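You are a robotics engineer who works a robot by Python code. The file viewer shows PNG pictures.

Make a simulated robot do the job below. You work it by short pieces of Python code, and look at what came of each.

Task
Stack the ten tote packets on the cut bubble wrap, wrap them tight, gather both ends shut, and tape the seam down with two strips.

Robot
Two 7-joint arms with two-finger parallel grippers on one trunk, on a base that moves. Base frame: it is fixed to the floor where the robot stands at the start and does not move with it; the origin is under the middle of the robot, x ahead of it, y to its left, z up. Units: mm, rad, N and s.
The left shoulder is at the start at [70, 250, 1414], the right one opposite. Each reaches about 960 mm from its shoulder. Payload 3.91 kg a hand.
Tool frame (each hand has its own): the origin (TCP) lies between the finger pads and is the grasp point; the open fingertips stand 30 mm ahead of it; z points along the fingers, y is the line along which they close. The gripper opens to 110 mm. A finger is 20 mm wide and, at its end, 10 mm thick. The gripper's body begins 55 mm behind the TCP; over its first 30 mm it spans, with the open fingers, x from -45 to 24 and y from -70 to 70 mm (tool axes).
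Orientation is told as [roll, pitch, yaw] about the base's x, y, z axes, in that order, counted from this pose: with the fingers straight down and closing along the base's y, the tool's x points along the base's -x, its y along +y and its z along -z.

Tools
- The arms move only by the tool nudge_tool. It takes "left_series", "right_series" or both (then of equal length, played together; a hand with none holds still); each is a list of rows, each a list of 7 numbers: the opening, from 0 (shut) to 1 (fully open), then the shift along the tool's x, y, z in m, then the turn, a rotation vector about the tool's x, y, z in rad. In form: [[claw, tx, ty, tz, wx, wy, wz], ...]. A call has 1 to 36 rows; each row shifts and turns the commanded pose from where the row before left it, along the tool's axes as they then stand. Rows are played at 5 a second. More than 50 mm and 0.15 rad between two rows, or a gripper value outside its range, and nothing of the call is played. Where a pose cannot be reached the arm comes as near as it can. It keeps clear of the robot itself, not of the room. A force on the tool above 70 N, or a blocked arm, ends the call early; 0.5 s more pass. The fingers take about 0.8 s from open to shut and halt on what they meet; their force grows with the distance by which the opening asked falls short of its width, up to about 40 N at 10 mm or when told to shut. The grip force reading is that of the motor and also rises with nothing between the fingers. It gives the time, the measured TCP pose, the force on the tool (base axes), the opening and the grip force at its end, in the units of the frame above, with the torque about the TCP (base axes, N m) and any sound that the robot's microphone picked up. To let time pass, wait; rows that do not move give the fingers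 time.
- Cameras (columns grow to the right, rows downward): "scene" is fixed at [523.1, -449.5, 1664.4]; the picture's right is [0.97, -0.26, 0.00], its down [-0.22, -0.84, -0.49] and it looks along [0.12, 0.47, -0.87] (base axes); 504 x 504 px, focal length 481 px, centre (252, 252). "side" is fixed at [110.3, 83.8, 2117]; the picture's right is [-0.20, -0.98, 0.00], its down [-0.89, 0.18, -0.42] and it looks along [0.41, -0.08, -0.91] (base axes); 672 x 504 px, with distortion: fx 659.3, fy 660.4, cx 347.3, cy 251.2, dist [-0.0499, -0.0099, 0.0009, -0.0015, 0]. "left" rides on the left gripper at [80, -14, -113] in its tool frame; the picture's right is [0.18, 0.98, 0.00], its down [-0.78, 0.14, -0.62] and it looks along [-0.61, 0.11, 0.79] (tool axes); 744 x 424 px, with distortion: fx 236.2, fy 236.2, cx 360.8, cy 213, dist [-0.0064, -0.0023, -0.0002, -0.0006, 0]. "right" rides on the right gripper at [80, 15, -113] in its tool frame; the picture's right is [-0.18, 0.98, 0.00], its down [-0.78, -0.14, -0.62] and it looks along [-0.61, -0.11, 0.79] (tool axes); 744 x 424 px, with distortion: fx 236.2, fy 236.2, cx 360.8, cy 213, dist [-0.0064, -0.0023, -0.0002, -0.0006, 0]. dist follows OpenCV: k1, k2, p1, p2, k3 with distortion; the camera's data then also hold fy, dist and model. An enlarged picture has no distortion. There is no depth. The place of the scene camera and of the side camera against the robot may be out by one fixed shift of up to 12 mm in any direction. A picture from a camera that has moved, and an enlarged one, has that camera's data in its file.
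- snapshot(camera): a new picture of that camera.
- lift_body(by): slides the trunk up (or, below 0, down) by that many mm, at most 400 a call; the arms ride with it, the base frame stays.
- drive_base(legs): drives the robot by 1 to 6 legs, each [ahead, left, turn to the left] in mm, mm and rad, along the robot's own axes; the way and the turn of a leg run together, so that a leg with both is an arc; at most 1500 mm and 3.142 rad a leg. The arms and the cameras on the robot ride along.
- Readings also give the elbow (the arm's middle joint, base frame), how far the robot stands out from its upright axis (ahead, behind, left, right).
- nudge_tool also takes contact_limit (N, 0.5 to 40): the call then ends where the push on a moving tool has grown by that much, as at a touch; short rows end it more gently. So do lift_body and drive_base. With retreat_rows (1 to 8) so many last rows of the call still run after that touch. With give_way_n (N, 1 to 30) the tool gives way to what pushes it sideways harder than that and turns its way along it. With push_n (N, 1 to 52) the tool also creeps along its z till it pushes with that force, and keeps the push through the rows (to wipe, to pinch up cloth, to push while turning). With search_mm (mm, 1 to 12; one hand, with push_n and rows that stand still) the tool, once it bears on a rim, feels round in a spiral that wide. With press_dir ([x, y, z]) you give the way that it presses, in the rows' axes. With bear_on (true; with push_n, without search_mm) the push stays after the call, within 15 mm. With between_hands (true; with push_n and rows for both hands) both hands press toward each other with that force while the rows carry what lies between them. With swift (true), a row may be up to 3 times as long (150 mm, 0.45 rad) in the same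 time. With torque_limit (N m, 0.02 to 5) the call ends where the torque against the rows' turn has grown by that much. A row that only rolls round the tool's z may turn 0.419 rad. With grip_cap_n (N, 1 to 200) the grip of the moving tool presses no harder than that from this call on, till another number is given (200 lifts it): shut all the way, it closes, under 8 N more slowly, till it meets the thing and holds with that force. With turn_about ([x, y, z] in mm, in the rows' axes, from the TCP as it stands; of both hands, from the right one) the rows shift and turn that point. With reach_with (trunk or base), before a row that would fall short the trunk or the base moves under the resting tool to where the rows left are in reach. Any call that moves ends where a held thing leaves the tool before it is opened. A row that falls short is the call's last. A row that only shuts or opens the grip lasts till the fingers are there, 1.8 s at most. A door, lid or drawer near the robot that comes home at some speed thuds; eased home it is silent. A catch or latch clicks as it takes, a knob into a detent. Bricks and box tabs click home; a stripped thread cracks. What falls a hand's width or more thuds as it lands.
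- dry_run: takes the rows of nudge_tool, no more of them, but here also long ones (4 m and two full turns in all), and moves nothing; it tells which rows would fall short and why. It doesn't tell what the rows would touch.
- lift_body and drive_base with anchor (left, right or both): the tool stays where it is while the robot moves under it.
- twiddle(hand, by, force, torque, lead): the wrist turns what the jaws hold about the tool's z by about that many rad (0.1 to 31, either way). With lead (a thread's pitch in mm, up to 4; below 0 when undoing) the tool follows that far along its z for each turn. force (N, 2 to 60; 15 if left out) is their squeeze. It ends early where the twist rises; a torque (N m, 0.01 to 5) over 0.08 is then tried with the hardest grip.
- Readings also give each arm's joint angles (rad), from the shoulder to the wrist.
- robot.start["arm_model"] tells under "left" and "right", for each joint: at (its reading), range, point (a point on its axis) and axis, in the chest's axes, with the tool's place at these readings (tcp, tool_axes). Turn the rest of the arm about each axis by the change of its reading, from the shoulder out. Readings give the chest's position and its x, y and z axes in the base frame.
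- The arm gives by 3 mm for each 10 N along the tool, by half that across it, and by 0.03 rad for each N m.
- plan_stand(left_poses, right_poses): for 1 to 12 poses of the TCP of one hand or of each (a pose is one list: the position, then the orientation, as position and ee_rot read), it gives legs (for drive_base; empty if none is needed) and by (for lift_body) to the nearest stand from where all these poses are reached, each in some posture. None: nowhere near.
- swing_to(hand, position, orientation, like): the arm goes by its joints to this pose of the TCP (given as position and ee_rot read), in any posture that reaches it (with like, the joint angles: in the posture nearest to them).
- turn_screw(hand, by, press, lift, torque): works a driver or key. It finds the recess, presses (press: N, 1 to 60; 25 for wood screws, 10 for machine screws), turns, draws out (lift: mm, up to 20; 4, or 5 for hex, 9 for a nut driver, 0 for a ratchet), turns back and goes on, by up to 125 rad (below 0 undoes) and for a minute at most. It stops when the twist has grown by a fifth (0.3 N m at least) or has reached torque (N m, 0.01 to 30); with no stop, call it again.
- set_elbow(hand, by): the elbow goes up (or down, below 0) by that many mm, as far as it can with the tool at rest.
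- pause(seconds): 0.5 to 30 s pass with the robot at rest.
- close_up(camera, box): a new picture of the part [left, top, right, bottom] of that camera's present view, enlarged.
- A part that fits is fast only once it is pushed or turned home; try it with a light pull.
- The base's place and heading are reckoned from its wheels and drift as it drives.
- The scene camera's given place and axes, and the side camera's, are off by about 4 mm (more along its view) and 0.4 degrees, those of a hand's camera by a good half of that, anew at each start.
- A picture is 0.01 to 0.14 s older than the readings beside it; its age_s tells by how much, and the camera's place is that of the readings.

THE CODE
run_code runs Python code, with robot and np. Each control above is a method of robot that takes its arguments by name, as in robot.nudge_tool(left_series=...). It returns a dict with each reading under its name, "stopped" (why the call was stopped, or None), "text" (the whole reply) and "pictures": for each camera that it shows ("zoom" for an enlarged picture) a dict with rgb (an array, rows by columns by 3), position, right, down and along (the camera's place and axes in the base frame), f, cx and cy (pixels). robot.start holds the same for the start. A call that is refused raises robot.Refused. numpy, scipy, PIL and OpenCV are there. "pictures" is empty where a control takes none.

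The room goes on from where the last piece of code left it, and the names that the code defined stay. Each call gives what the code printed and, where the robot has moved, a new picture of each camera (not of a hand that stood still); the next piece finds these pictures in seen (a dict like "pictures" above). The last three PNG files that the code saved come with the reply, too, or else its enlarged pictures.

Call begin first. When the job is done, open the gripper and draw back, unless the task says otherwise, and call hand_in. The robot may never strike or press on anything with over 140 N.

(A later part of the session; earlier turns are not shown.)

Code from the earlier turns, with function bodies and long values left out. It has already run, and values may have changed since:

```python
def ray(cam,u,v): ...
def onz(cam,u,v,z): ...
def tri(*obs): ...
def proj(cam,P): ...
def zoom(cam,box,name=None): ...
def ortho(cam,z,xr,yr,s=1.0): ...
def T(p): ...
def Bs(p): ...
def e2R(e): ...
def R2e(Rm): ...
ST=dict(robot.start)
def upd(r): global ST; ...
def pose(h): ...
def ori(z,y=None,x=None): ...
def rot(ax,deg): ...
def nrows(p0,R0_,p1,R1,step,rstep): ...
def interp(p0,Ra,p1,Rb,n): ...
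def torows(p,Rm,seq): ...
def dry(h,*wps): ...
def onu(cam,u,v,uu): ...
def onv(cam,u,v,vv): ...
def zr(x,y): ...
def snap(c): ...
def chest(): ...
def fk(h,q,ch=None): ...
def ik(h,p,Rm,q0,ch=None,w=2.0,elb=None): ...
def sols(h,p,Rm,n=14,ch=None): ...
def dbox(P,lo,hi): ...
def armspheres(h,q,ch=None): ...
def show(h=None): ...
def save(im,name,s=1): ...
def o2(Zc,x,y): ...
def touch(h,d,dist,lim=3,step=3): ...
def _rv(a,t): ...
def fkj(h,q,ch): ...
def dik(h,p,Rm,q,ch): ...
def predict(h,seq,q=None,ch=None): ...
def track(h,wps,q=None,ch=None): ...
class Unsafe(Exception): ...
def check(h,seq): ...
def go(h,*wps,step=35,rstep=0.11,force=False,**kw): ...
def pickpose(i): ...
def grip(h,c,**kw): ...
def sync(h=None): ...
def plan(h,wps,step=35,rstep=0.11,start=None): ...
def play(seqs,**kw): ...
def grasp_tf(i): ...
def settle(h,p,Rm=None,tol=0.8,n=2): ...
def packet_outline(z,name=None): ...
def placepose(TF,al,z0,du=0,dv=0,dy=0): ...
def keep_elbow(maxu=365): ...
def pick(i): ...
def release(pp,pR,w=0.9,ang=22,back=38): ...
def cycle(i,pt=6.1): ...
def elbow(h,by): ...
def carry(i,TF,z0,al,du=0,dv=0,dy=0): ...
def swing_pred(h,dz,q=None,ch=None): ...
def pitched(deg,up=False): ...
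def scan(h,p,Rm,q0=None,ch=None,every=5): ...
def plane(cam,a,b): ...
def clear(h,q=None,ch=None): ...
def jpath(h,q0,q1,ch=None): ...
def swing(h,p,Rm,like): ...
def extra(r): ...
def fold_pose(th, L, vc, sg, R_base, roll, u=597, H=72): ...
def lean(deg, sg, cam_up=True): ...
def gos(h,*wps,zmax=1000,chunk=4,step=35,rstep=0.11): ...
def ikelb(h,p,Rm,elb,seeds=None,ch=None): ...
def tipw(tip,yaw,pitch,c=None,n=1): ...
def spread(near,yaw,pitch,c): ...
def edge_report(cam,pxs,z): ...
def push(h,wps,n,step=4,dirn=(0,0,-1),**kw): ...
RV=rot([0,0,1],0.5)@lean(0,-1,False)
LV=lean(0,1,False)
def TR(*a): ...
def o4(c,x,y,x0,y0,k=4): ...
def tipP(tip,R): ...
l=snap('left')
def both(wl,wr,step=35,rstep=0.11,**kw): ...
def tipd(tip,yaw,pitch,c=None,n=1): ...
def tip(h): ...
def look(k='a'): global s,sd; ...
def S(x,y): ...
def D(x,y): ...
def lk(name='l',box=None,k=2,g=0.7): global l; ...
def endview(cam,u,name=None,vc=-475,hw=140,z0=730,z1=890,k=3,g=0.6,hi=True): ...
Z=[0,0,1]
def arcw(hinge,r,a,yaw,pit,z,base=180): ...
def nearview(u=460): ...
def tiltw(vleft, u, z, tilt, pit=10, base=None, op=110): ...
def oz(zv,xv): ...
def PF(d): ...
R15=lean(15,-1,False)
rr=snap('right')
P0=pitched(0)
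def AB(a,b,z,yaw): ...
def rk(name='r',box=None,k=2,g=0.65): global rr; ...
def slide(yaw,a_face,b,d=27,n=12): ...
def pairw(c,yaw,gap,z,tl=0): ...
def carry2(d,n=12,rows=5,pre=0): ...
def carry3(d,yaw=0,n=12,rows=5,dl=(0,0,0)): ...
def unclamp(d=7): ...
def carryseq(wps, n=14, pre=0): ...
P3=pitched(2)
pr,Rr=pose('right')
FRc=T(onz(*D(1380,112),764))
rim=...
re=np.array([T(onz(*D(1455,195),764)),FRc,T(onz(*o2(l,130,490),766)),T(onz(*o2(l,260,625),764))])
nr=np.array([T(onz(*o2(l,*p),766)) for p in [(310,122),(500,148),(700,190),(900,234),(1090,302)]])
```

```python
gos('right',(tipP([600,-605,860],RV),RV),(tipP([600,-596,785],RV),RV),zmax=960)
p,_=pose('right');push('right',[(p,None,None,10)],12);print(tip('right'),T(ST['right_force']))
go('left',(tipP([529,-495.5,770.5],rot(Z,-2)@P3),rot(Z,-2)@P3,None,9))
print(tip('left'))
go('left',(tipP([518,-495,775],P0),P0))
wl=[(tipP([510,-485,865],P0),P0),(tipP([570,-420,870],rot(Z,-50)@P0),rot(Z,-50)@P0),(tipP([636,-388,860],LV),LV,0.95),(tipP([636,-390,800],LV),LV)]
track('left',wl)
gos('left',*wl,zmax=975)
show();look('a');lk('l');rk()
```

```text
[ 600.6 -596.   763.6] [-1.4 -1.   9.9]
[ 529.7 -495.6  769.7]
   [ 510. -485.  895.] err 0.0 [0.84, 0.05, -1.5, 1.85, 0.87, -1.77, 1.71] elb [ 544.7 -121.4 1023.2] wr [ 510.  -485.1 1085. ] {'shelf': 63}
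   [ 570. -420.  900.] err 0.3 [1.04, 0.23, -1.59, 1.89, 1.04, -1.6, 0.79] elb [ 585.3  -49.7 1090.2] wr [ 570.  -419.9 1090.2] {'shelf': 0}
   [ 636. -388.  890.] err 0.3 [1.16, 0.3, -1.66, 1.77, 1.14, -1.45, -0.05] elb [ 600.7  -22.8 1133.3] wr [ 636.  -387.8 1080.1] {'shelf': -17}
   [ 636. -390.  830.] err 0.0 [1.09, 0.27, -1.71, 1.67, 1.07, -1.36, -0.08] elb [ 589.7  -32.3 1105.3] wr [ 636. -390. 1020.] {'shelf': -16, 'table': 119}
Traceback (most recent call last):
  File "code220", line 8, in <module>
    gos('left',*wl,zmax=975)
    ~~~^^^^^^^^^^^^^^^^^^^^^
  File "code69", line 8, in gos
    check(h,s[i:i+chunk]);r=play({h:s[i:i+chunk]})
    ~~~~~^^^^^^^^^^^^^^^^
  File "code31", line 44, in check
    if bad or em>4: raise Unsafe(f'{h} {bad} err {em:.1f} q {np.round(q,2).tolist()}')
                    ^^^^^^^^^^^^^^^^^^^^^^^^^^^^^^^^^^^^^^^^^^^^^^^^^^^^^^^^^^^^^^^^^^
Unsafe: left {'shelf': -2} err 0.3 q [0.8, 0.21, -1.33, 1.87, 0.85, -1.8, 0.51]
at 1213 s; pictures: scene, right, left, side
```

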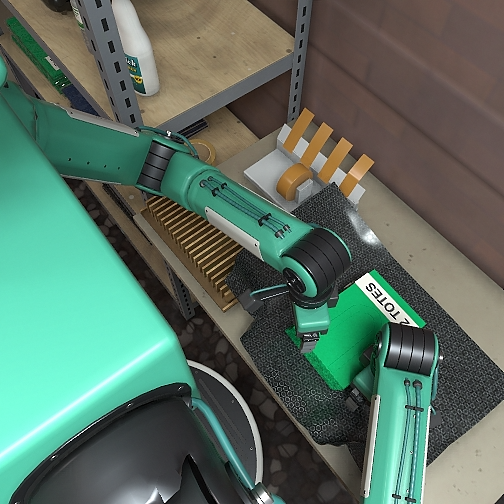

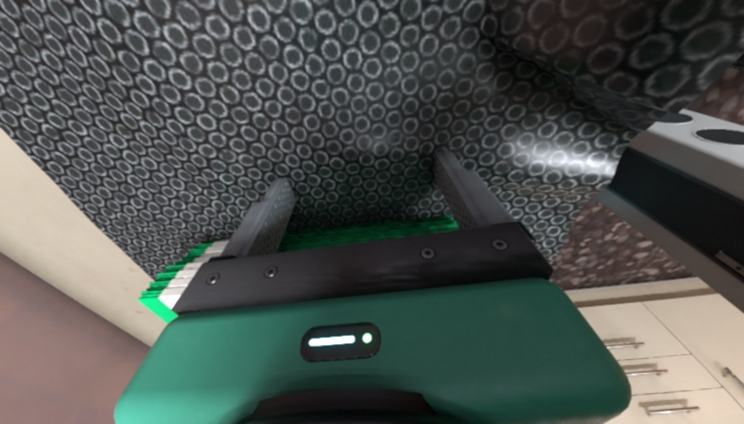

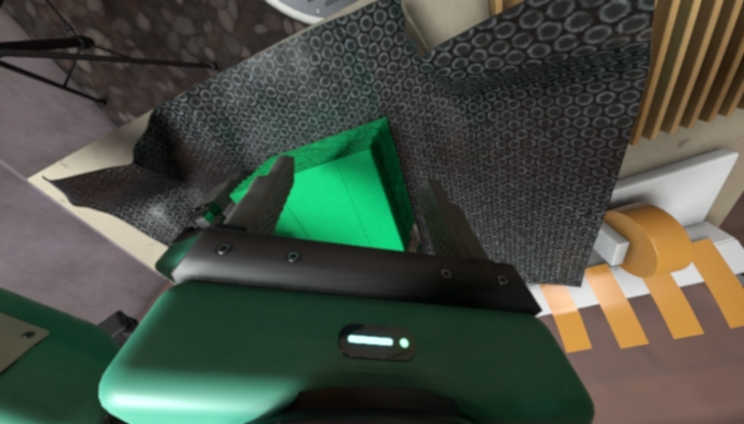

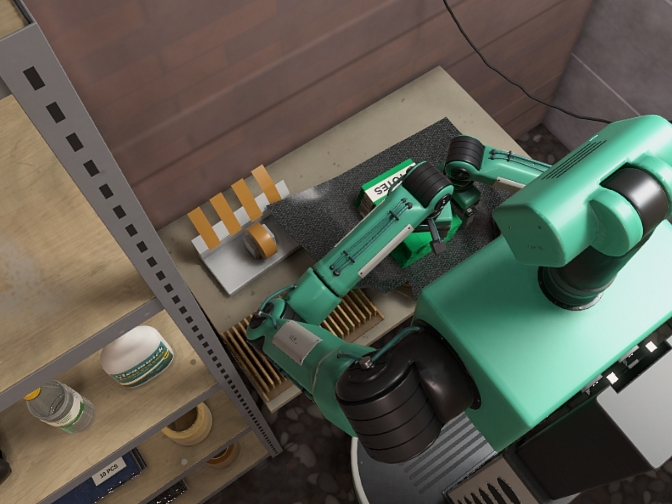

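```python
show('left')
elbow('left',-45);show('left')
wl=[(tipP([610,-405,865],rot(Z,-70)@P0),rot(Z,-70)@P0),(tipP([636,-388,860],LV),LV,0.95),(tipP([636,-390,800],LV),LV)]
track('left',wl)
gos('left',*wl,zmax=935,chunk=2)
show();look('a');lk('l');rk()
```

```text
left p [ 546.2 -445.7  898.1] z [0.0, -0.0, -1.0] y [0.52, 0.86, -0.0] w 88.4 g 0.1 F [ 0.2 -0.8 -0.3] elb [502.5 -88.9 979.5] q [0.69, 0.12, -1.29, 1.89, 0.74, -1.9, 0.95] {'shelf': 34}
left p [ 545.9 -445.5  898. ] z [-0.0, -0.0, -1.0] y [0.52, 0.86, -0.0] w 88.4 g 0.1 F [-0.4 -0.1  0.1] elb [ 455.6 -114.7  946.4] q [0.53, 0.06, -1.14, 1.89, 0.56, -2.01, 0.79] {'shelf': 64, 'table': 118}
   [ 610. -405.  895.] err 0.2 [0.74, 0.21, -1.21, 1.82, 0.79, -1.84, 0.13] elb [ 517.2  -56.4 1000.2] wr [ 610. -405. 1085.] {'shelf': -1}
   [ 636. -388.  890.] err 0.2 [0.82, 0.26, -1.26, 1.78, 0.87, -1.76, -0.24] elb [ 534.6  -35.9 1023.7] wr [ 636.  -387.8 1080.1] {'shelf': -22}
   [ 636. -390.  830.] err 0.0 [0.76, 0.26, -1.31, 1.68, 0.8, -1.64, -0.28] elb [ 519.2  -38.5 1006.9] wr [ 636.  -389.9 1020. ] {'shelf': -21, 'table': 118}
left p [ 637.  -389.   830.1] z [-0.0, 0.0, -1.0] y [1.0, 0.0, -0.0] w 104.1 g 0.1 F [-0.4 -0.2  0.8] elb [437.6 -86.5 935.6] q [0.47, 0.12, -0.94, 1.68, 0.46, -1.85, -0.56] {'shelf': 50, 'table': 109}
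right p [ 601.1 -595.8  793.6] z [0.0, 0.0, -1.0] y [-1.0, -0.01, -0.0] w 98.3 g 0.1 F [-1.  -0.4 10.5] elb [ 305.6 -821.9  946.3] q [0.14, 0.56, -0.6, 1.95, 0.55, -1.71, -0.88] {'cable': 115, 'table': 83}
at 1225 s; pictures: scene, left, side, a.png, l.png, r.png
```

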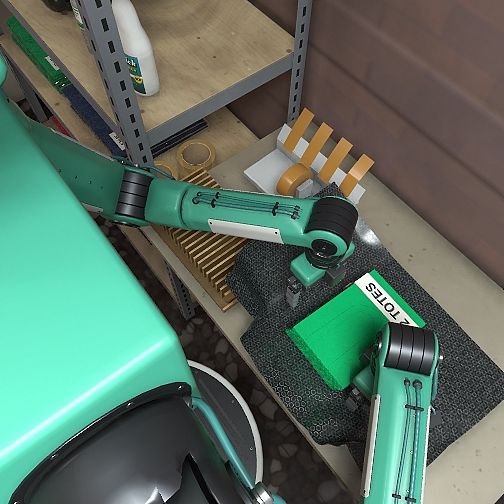

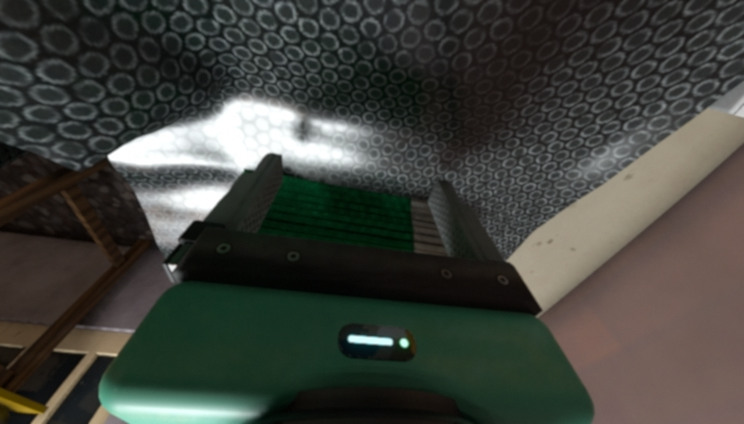

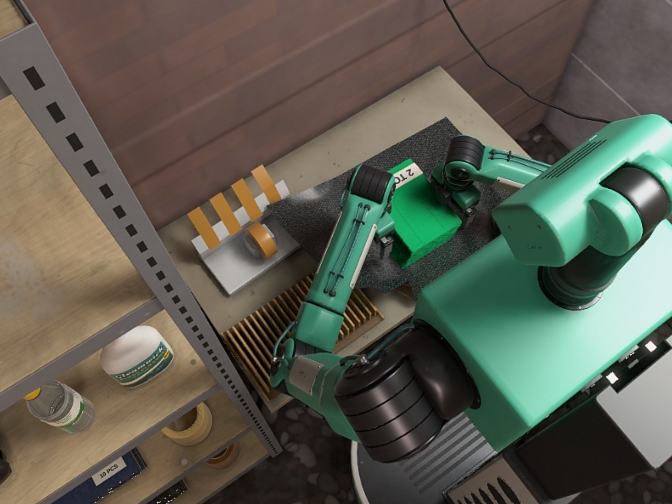

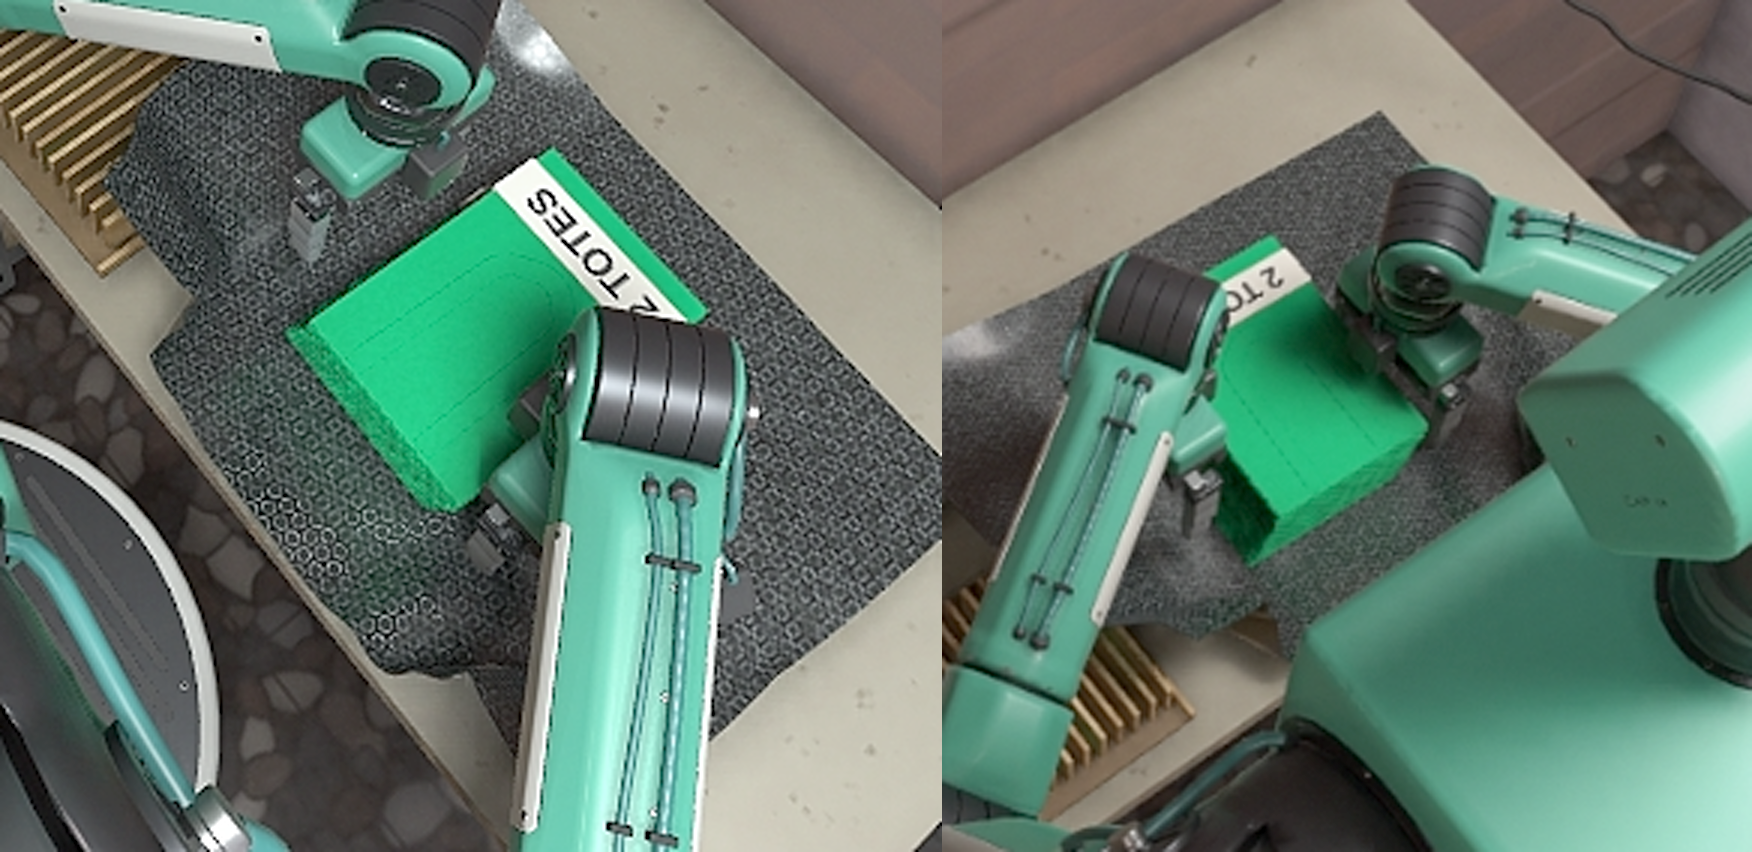

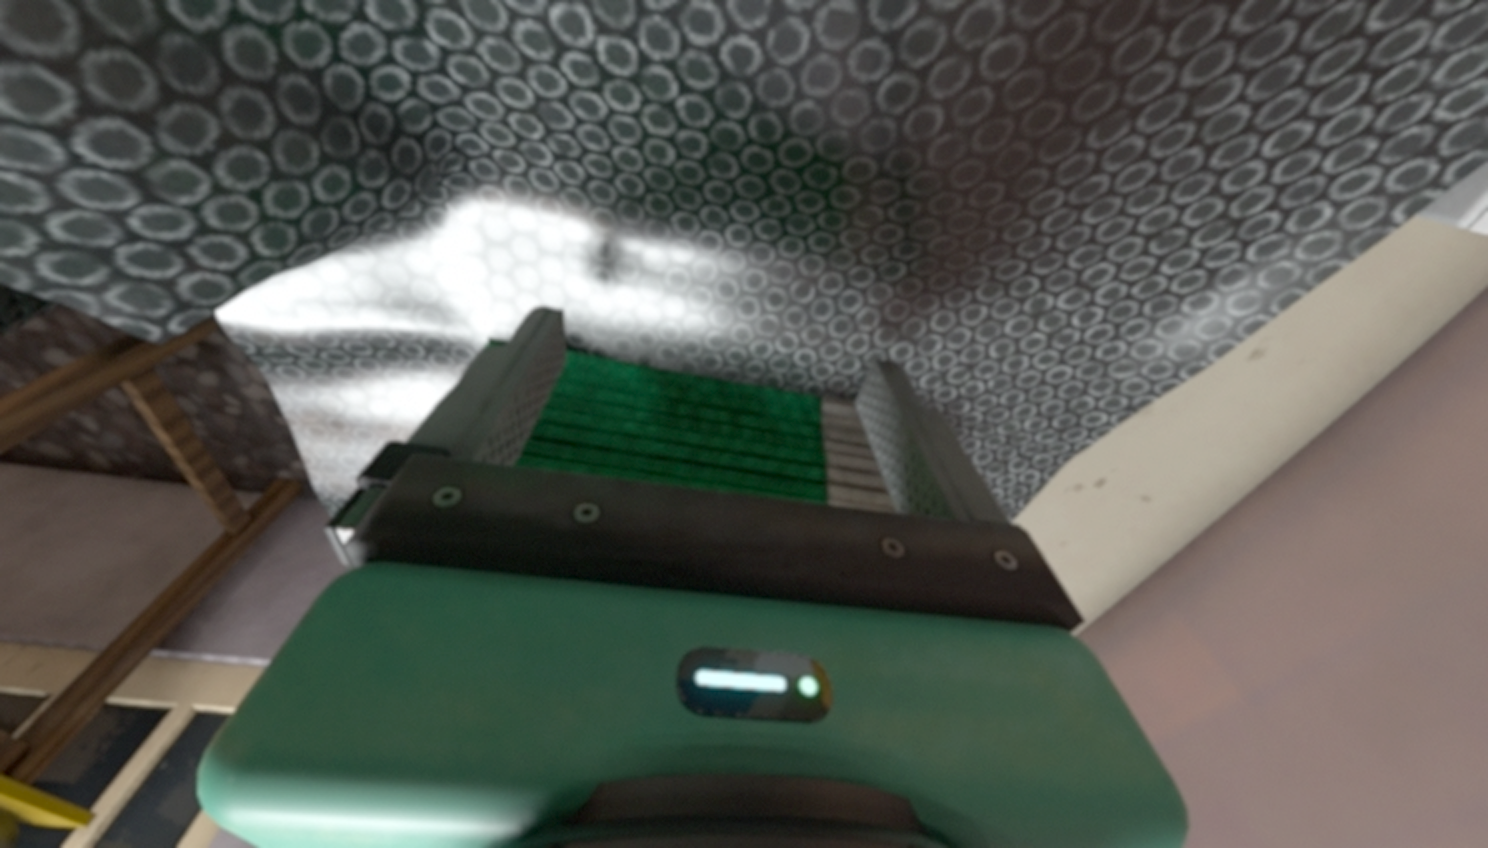

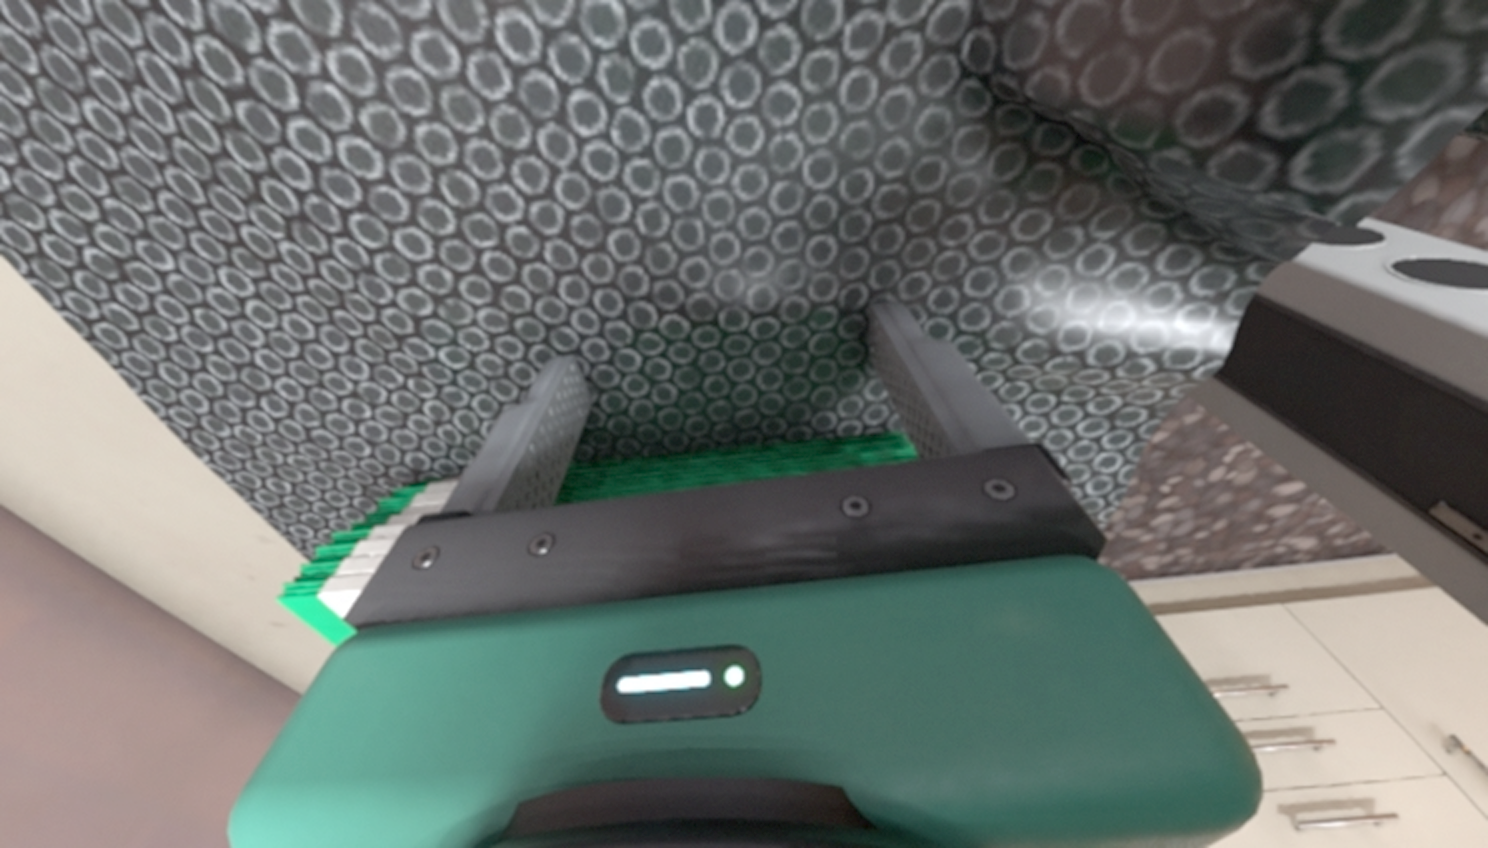

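```python
Y1=rot(Z,-1.5)
go('right',(tipP([603,-596,778],RV),RV),(tipP([632,-591,778],Y1@RV),Y1@RV))
p,_=pose('right');push('right',[(p,None,None,8)],10);print(tip('right'),T(ST['right_force']))
go('left',(tipP([636,-394,771],Y1@LV),Y1@LV,0.9))
r=go('left',(tipP([635,-440,770.5],Y1@LV),Y1@LV),step=4,contact_limit=8)
show();print(tip('left'),tip('right'));look('a');lk('l');rk()
```

```text
[ 632.5 -589.8  764.2] [-0.8  0.6  9.7]
MSG ["stopped in row 12 (left hand): the force on the tool changed by as much as was asked; the commanded pose now lies on the row's line, as far along as the tool got"]
left p [ 635.8 -429.3  801.1] z [0.0, 0.0, -1.0] y [1.0, -0.03, 0.0] w 99.2 g 0.0 F [-0.1  0.1  0.3] elb [ 436.8 -122.4  935.5] q [0.47, 0.04, -1.0, 1.55, 0.42, -1.77, -0.57] {'shelf': 75, 'table': 89}
right p [ 631.8 -592.3  795.1] z [0.0, 0.0, -1.0] y [-1.0, 0.02, 0.0] w 98.3 g 0.1 F [-0.2 -1.   0.8] elb [ 334.7 -807.7  946.4] q [0.22, 0.52, -0.6, 1.87, 0.56, -1.72, -0.88] {'cable': 113, 'table': 83}
[ 635.8 -429.2  771.1] [ 631.8 -592.2  765.1]
at 1233 s; pictures: scene, right, left, side, a.png, l.png, r.png
```

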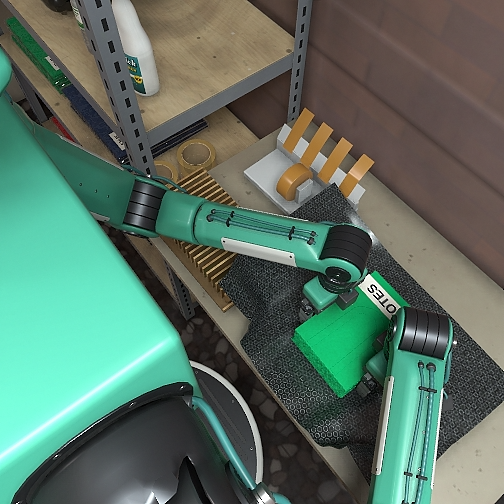

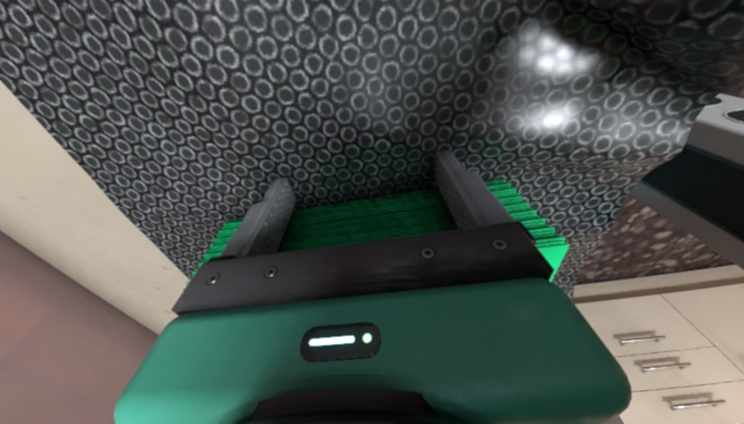

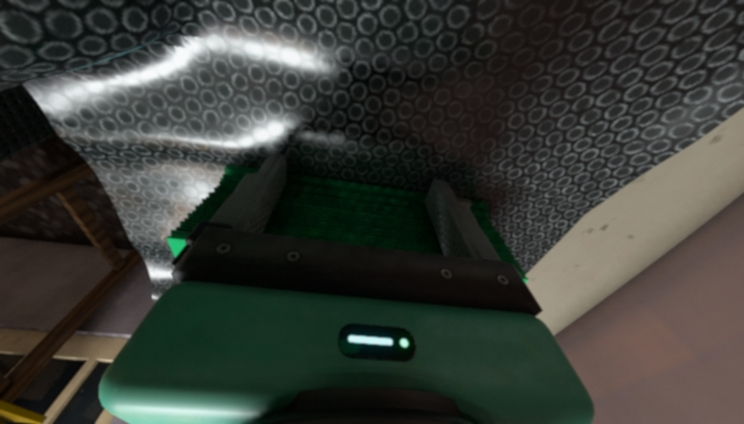

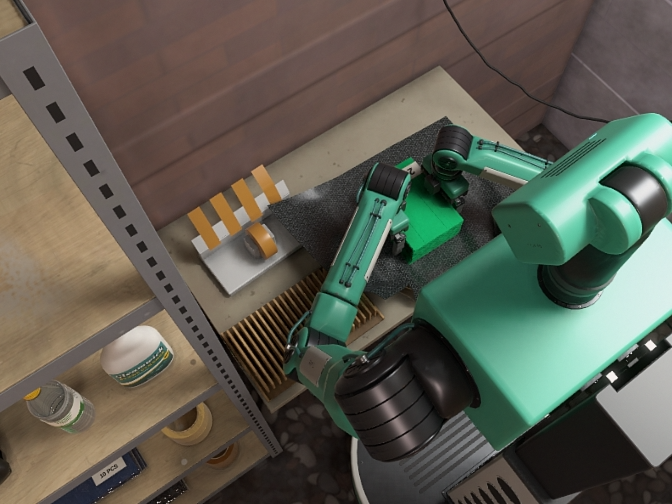

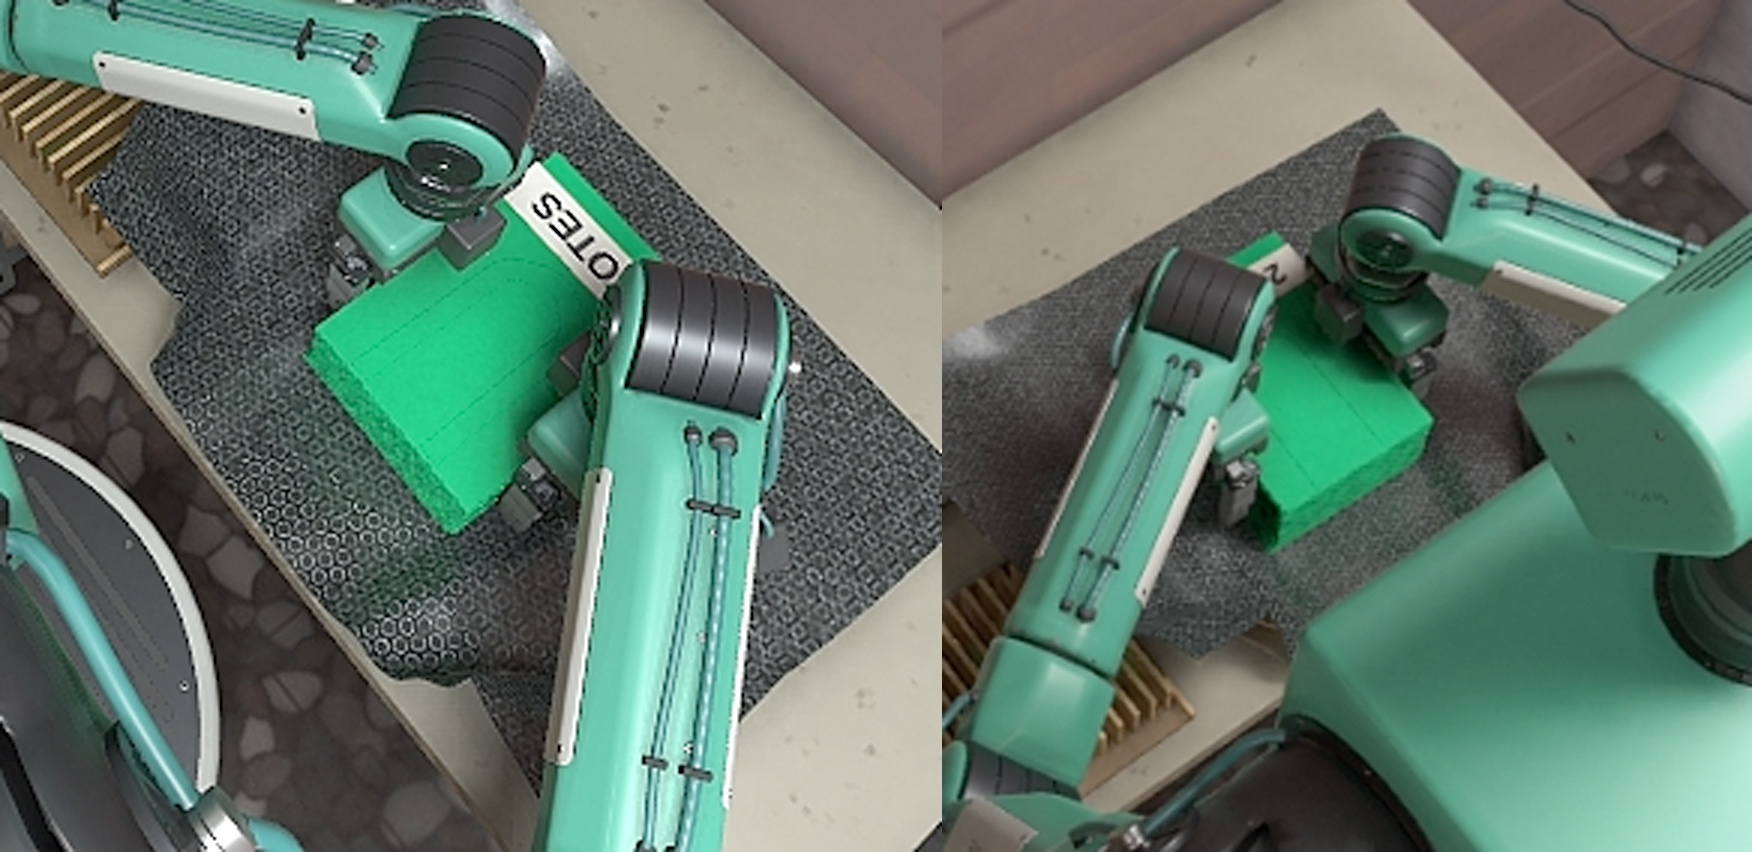

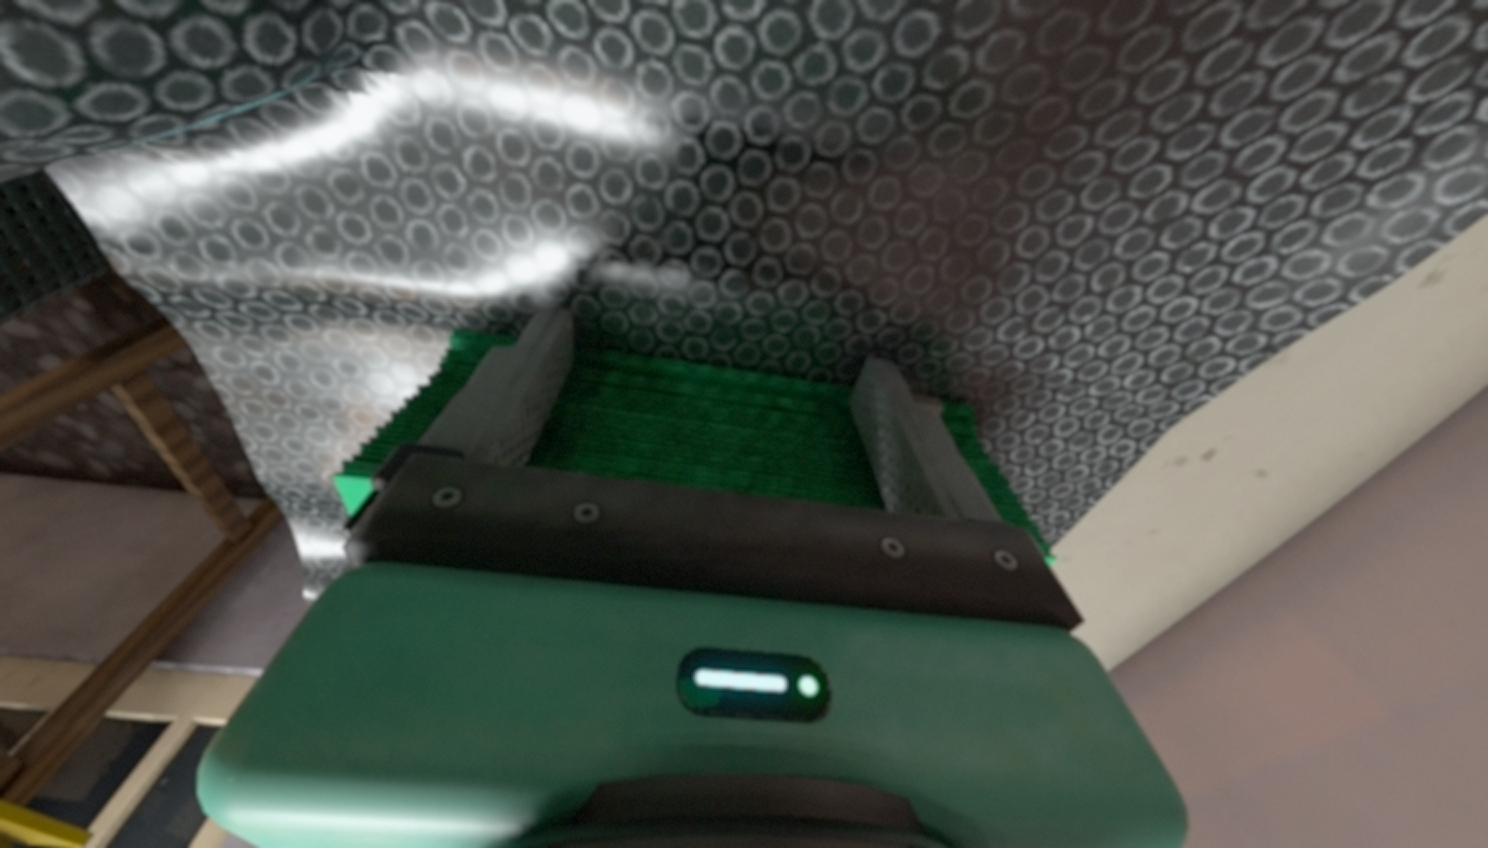

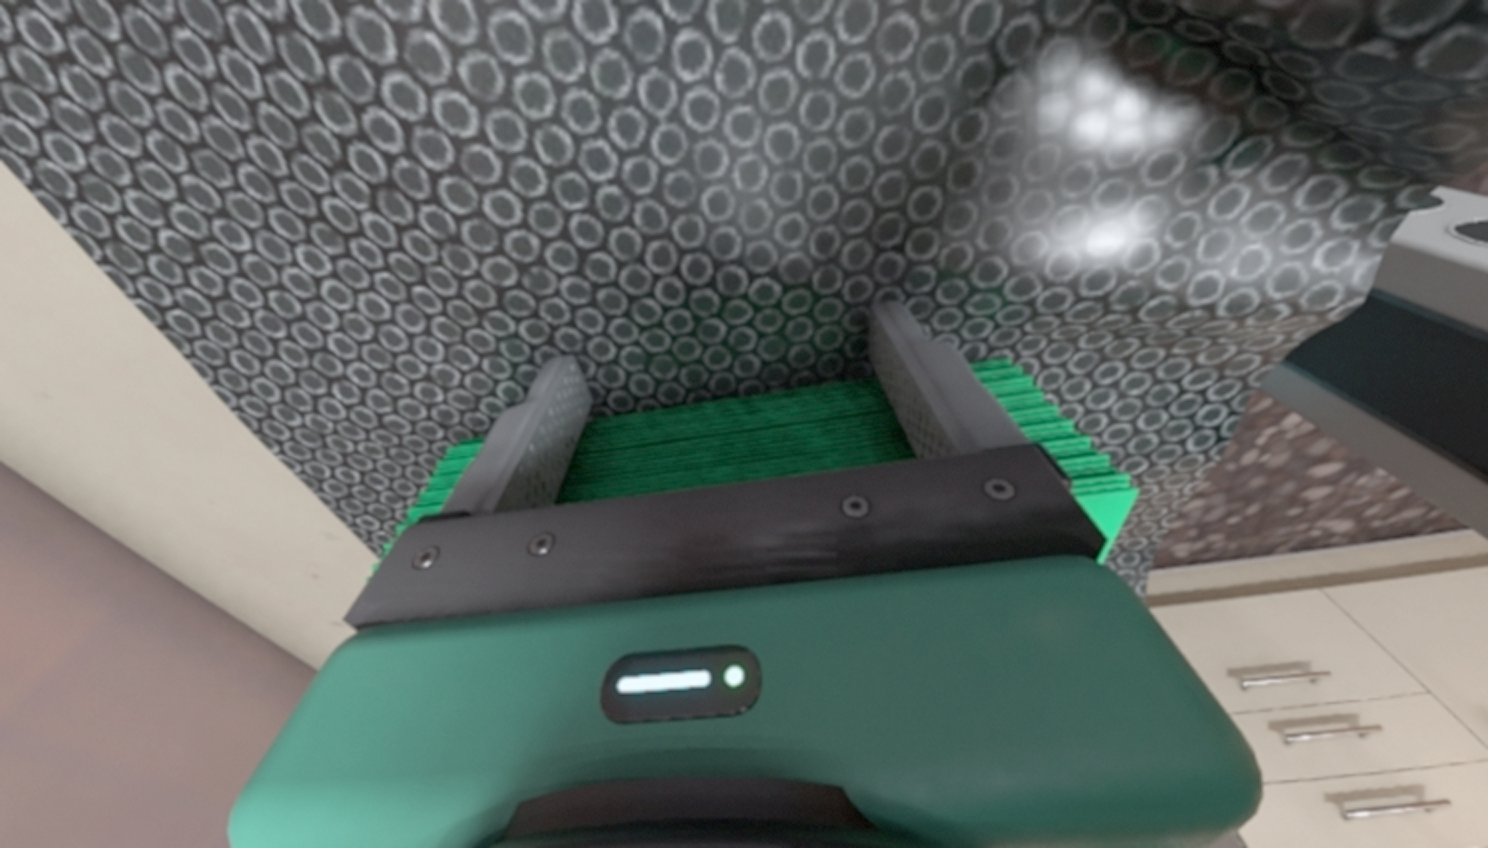

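```python
both([(tipP([636,-426,769],Y1@LV),Y1@LV),(tipP([636,-426,762.5],Y1@LV),Y1@LV,None,2)],[(tipP([632,-594,767],Y1@RV),Y1@RV),(tipP([632,-594,762.5],Y1@RV),Y1@RV,None,2)])
print(tip('left'),tip('right'),T(ST['left_force']),T(ST['right_force']))
both([(tipP([605,-401,762.5],LV),LV,None,8)],[(tipP([605,-569,762.5],RV),RV,None,8)])
print(tip('left'),tip('right'),T(ST['left_force']),T(ST['right_force']))
both([(tipP([605,-399,785],LV),LV)],[(tipP([605,-573,785],RV),RV)])
gos('right',(tipP([590,-625,880],R15),R15),zmax=960)
look('a');lk('l');rk()
```

```text
[ 636.  -427.8  769.7] [ 632.7 -594.9  764. ] [-1.  -0.8 18.1] [-0.2 -0.5  5.8]
[ 606.6 -403.1  770.5] [ 604.6 -569.4  764. ] [ 1.5 -2.6 16.5] [ 0.5 -0.1  3.9]
at 1239 s; pictures: scene, right, left, side, a.png, l.png, r.png
```

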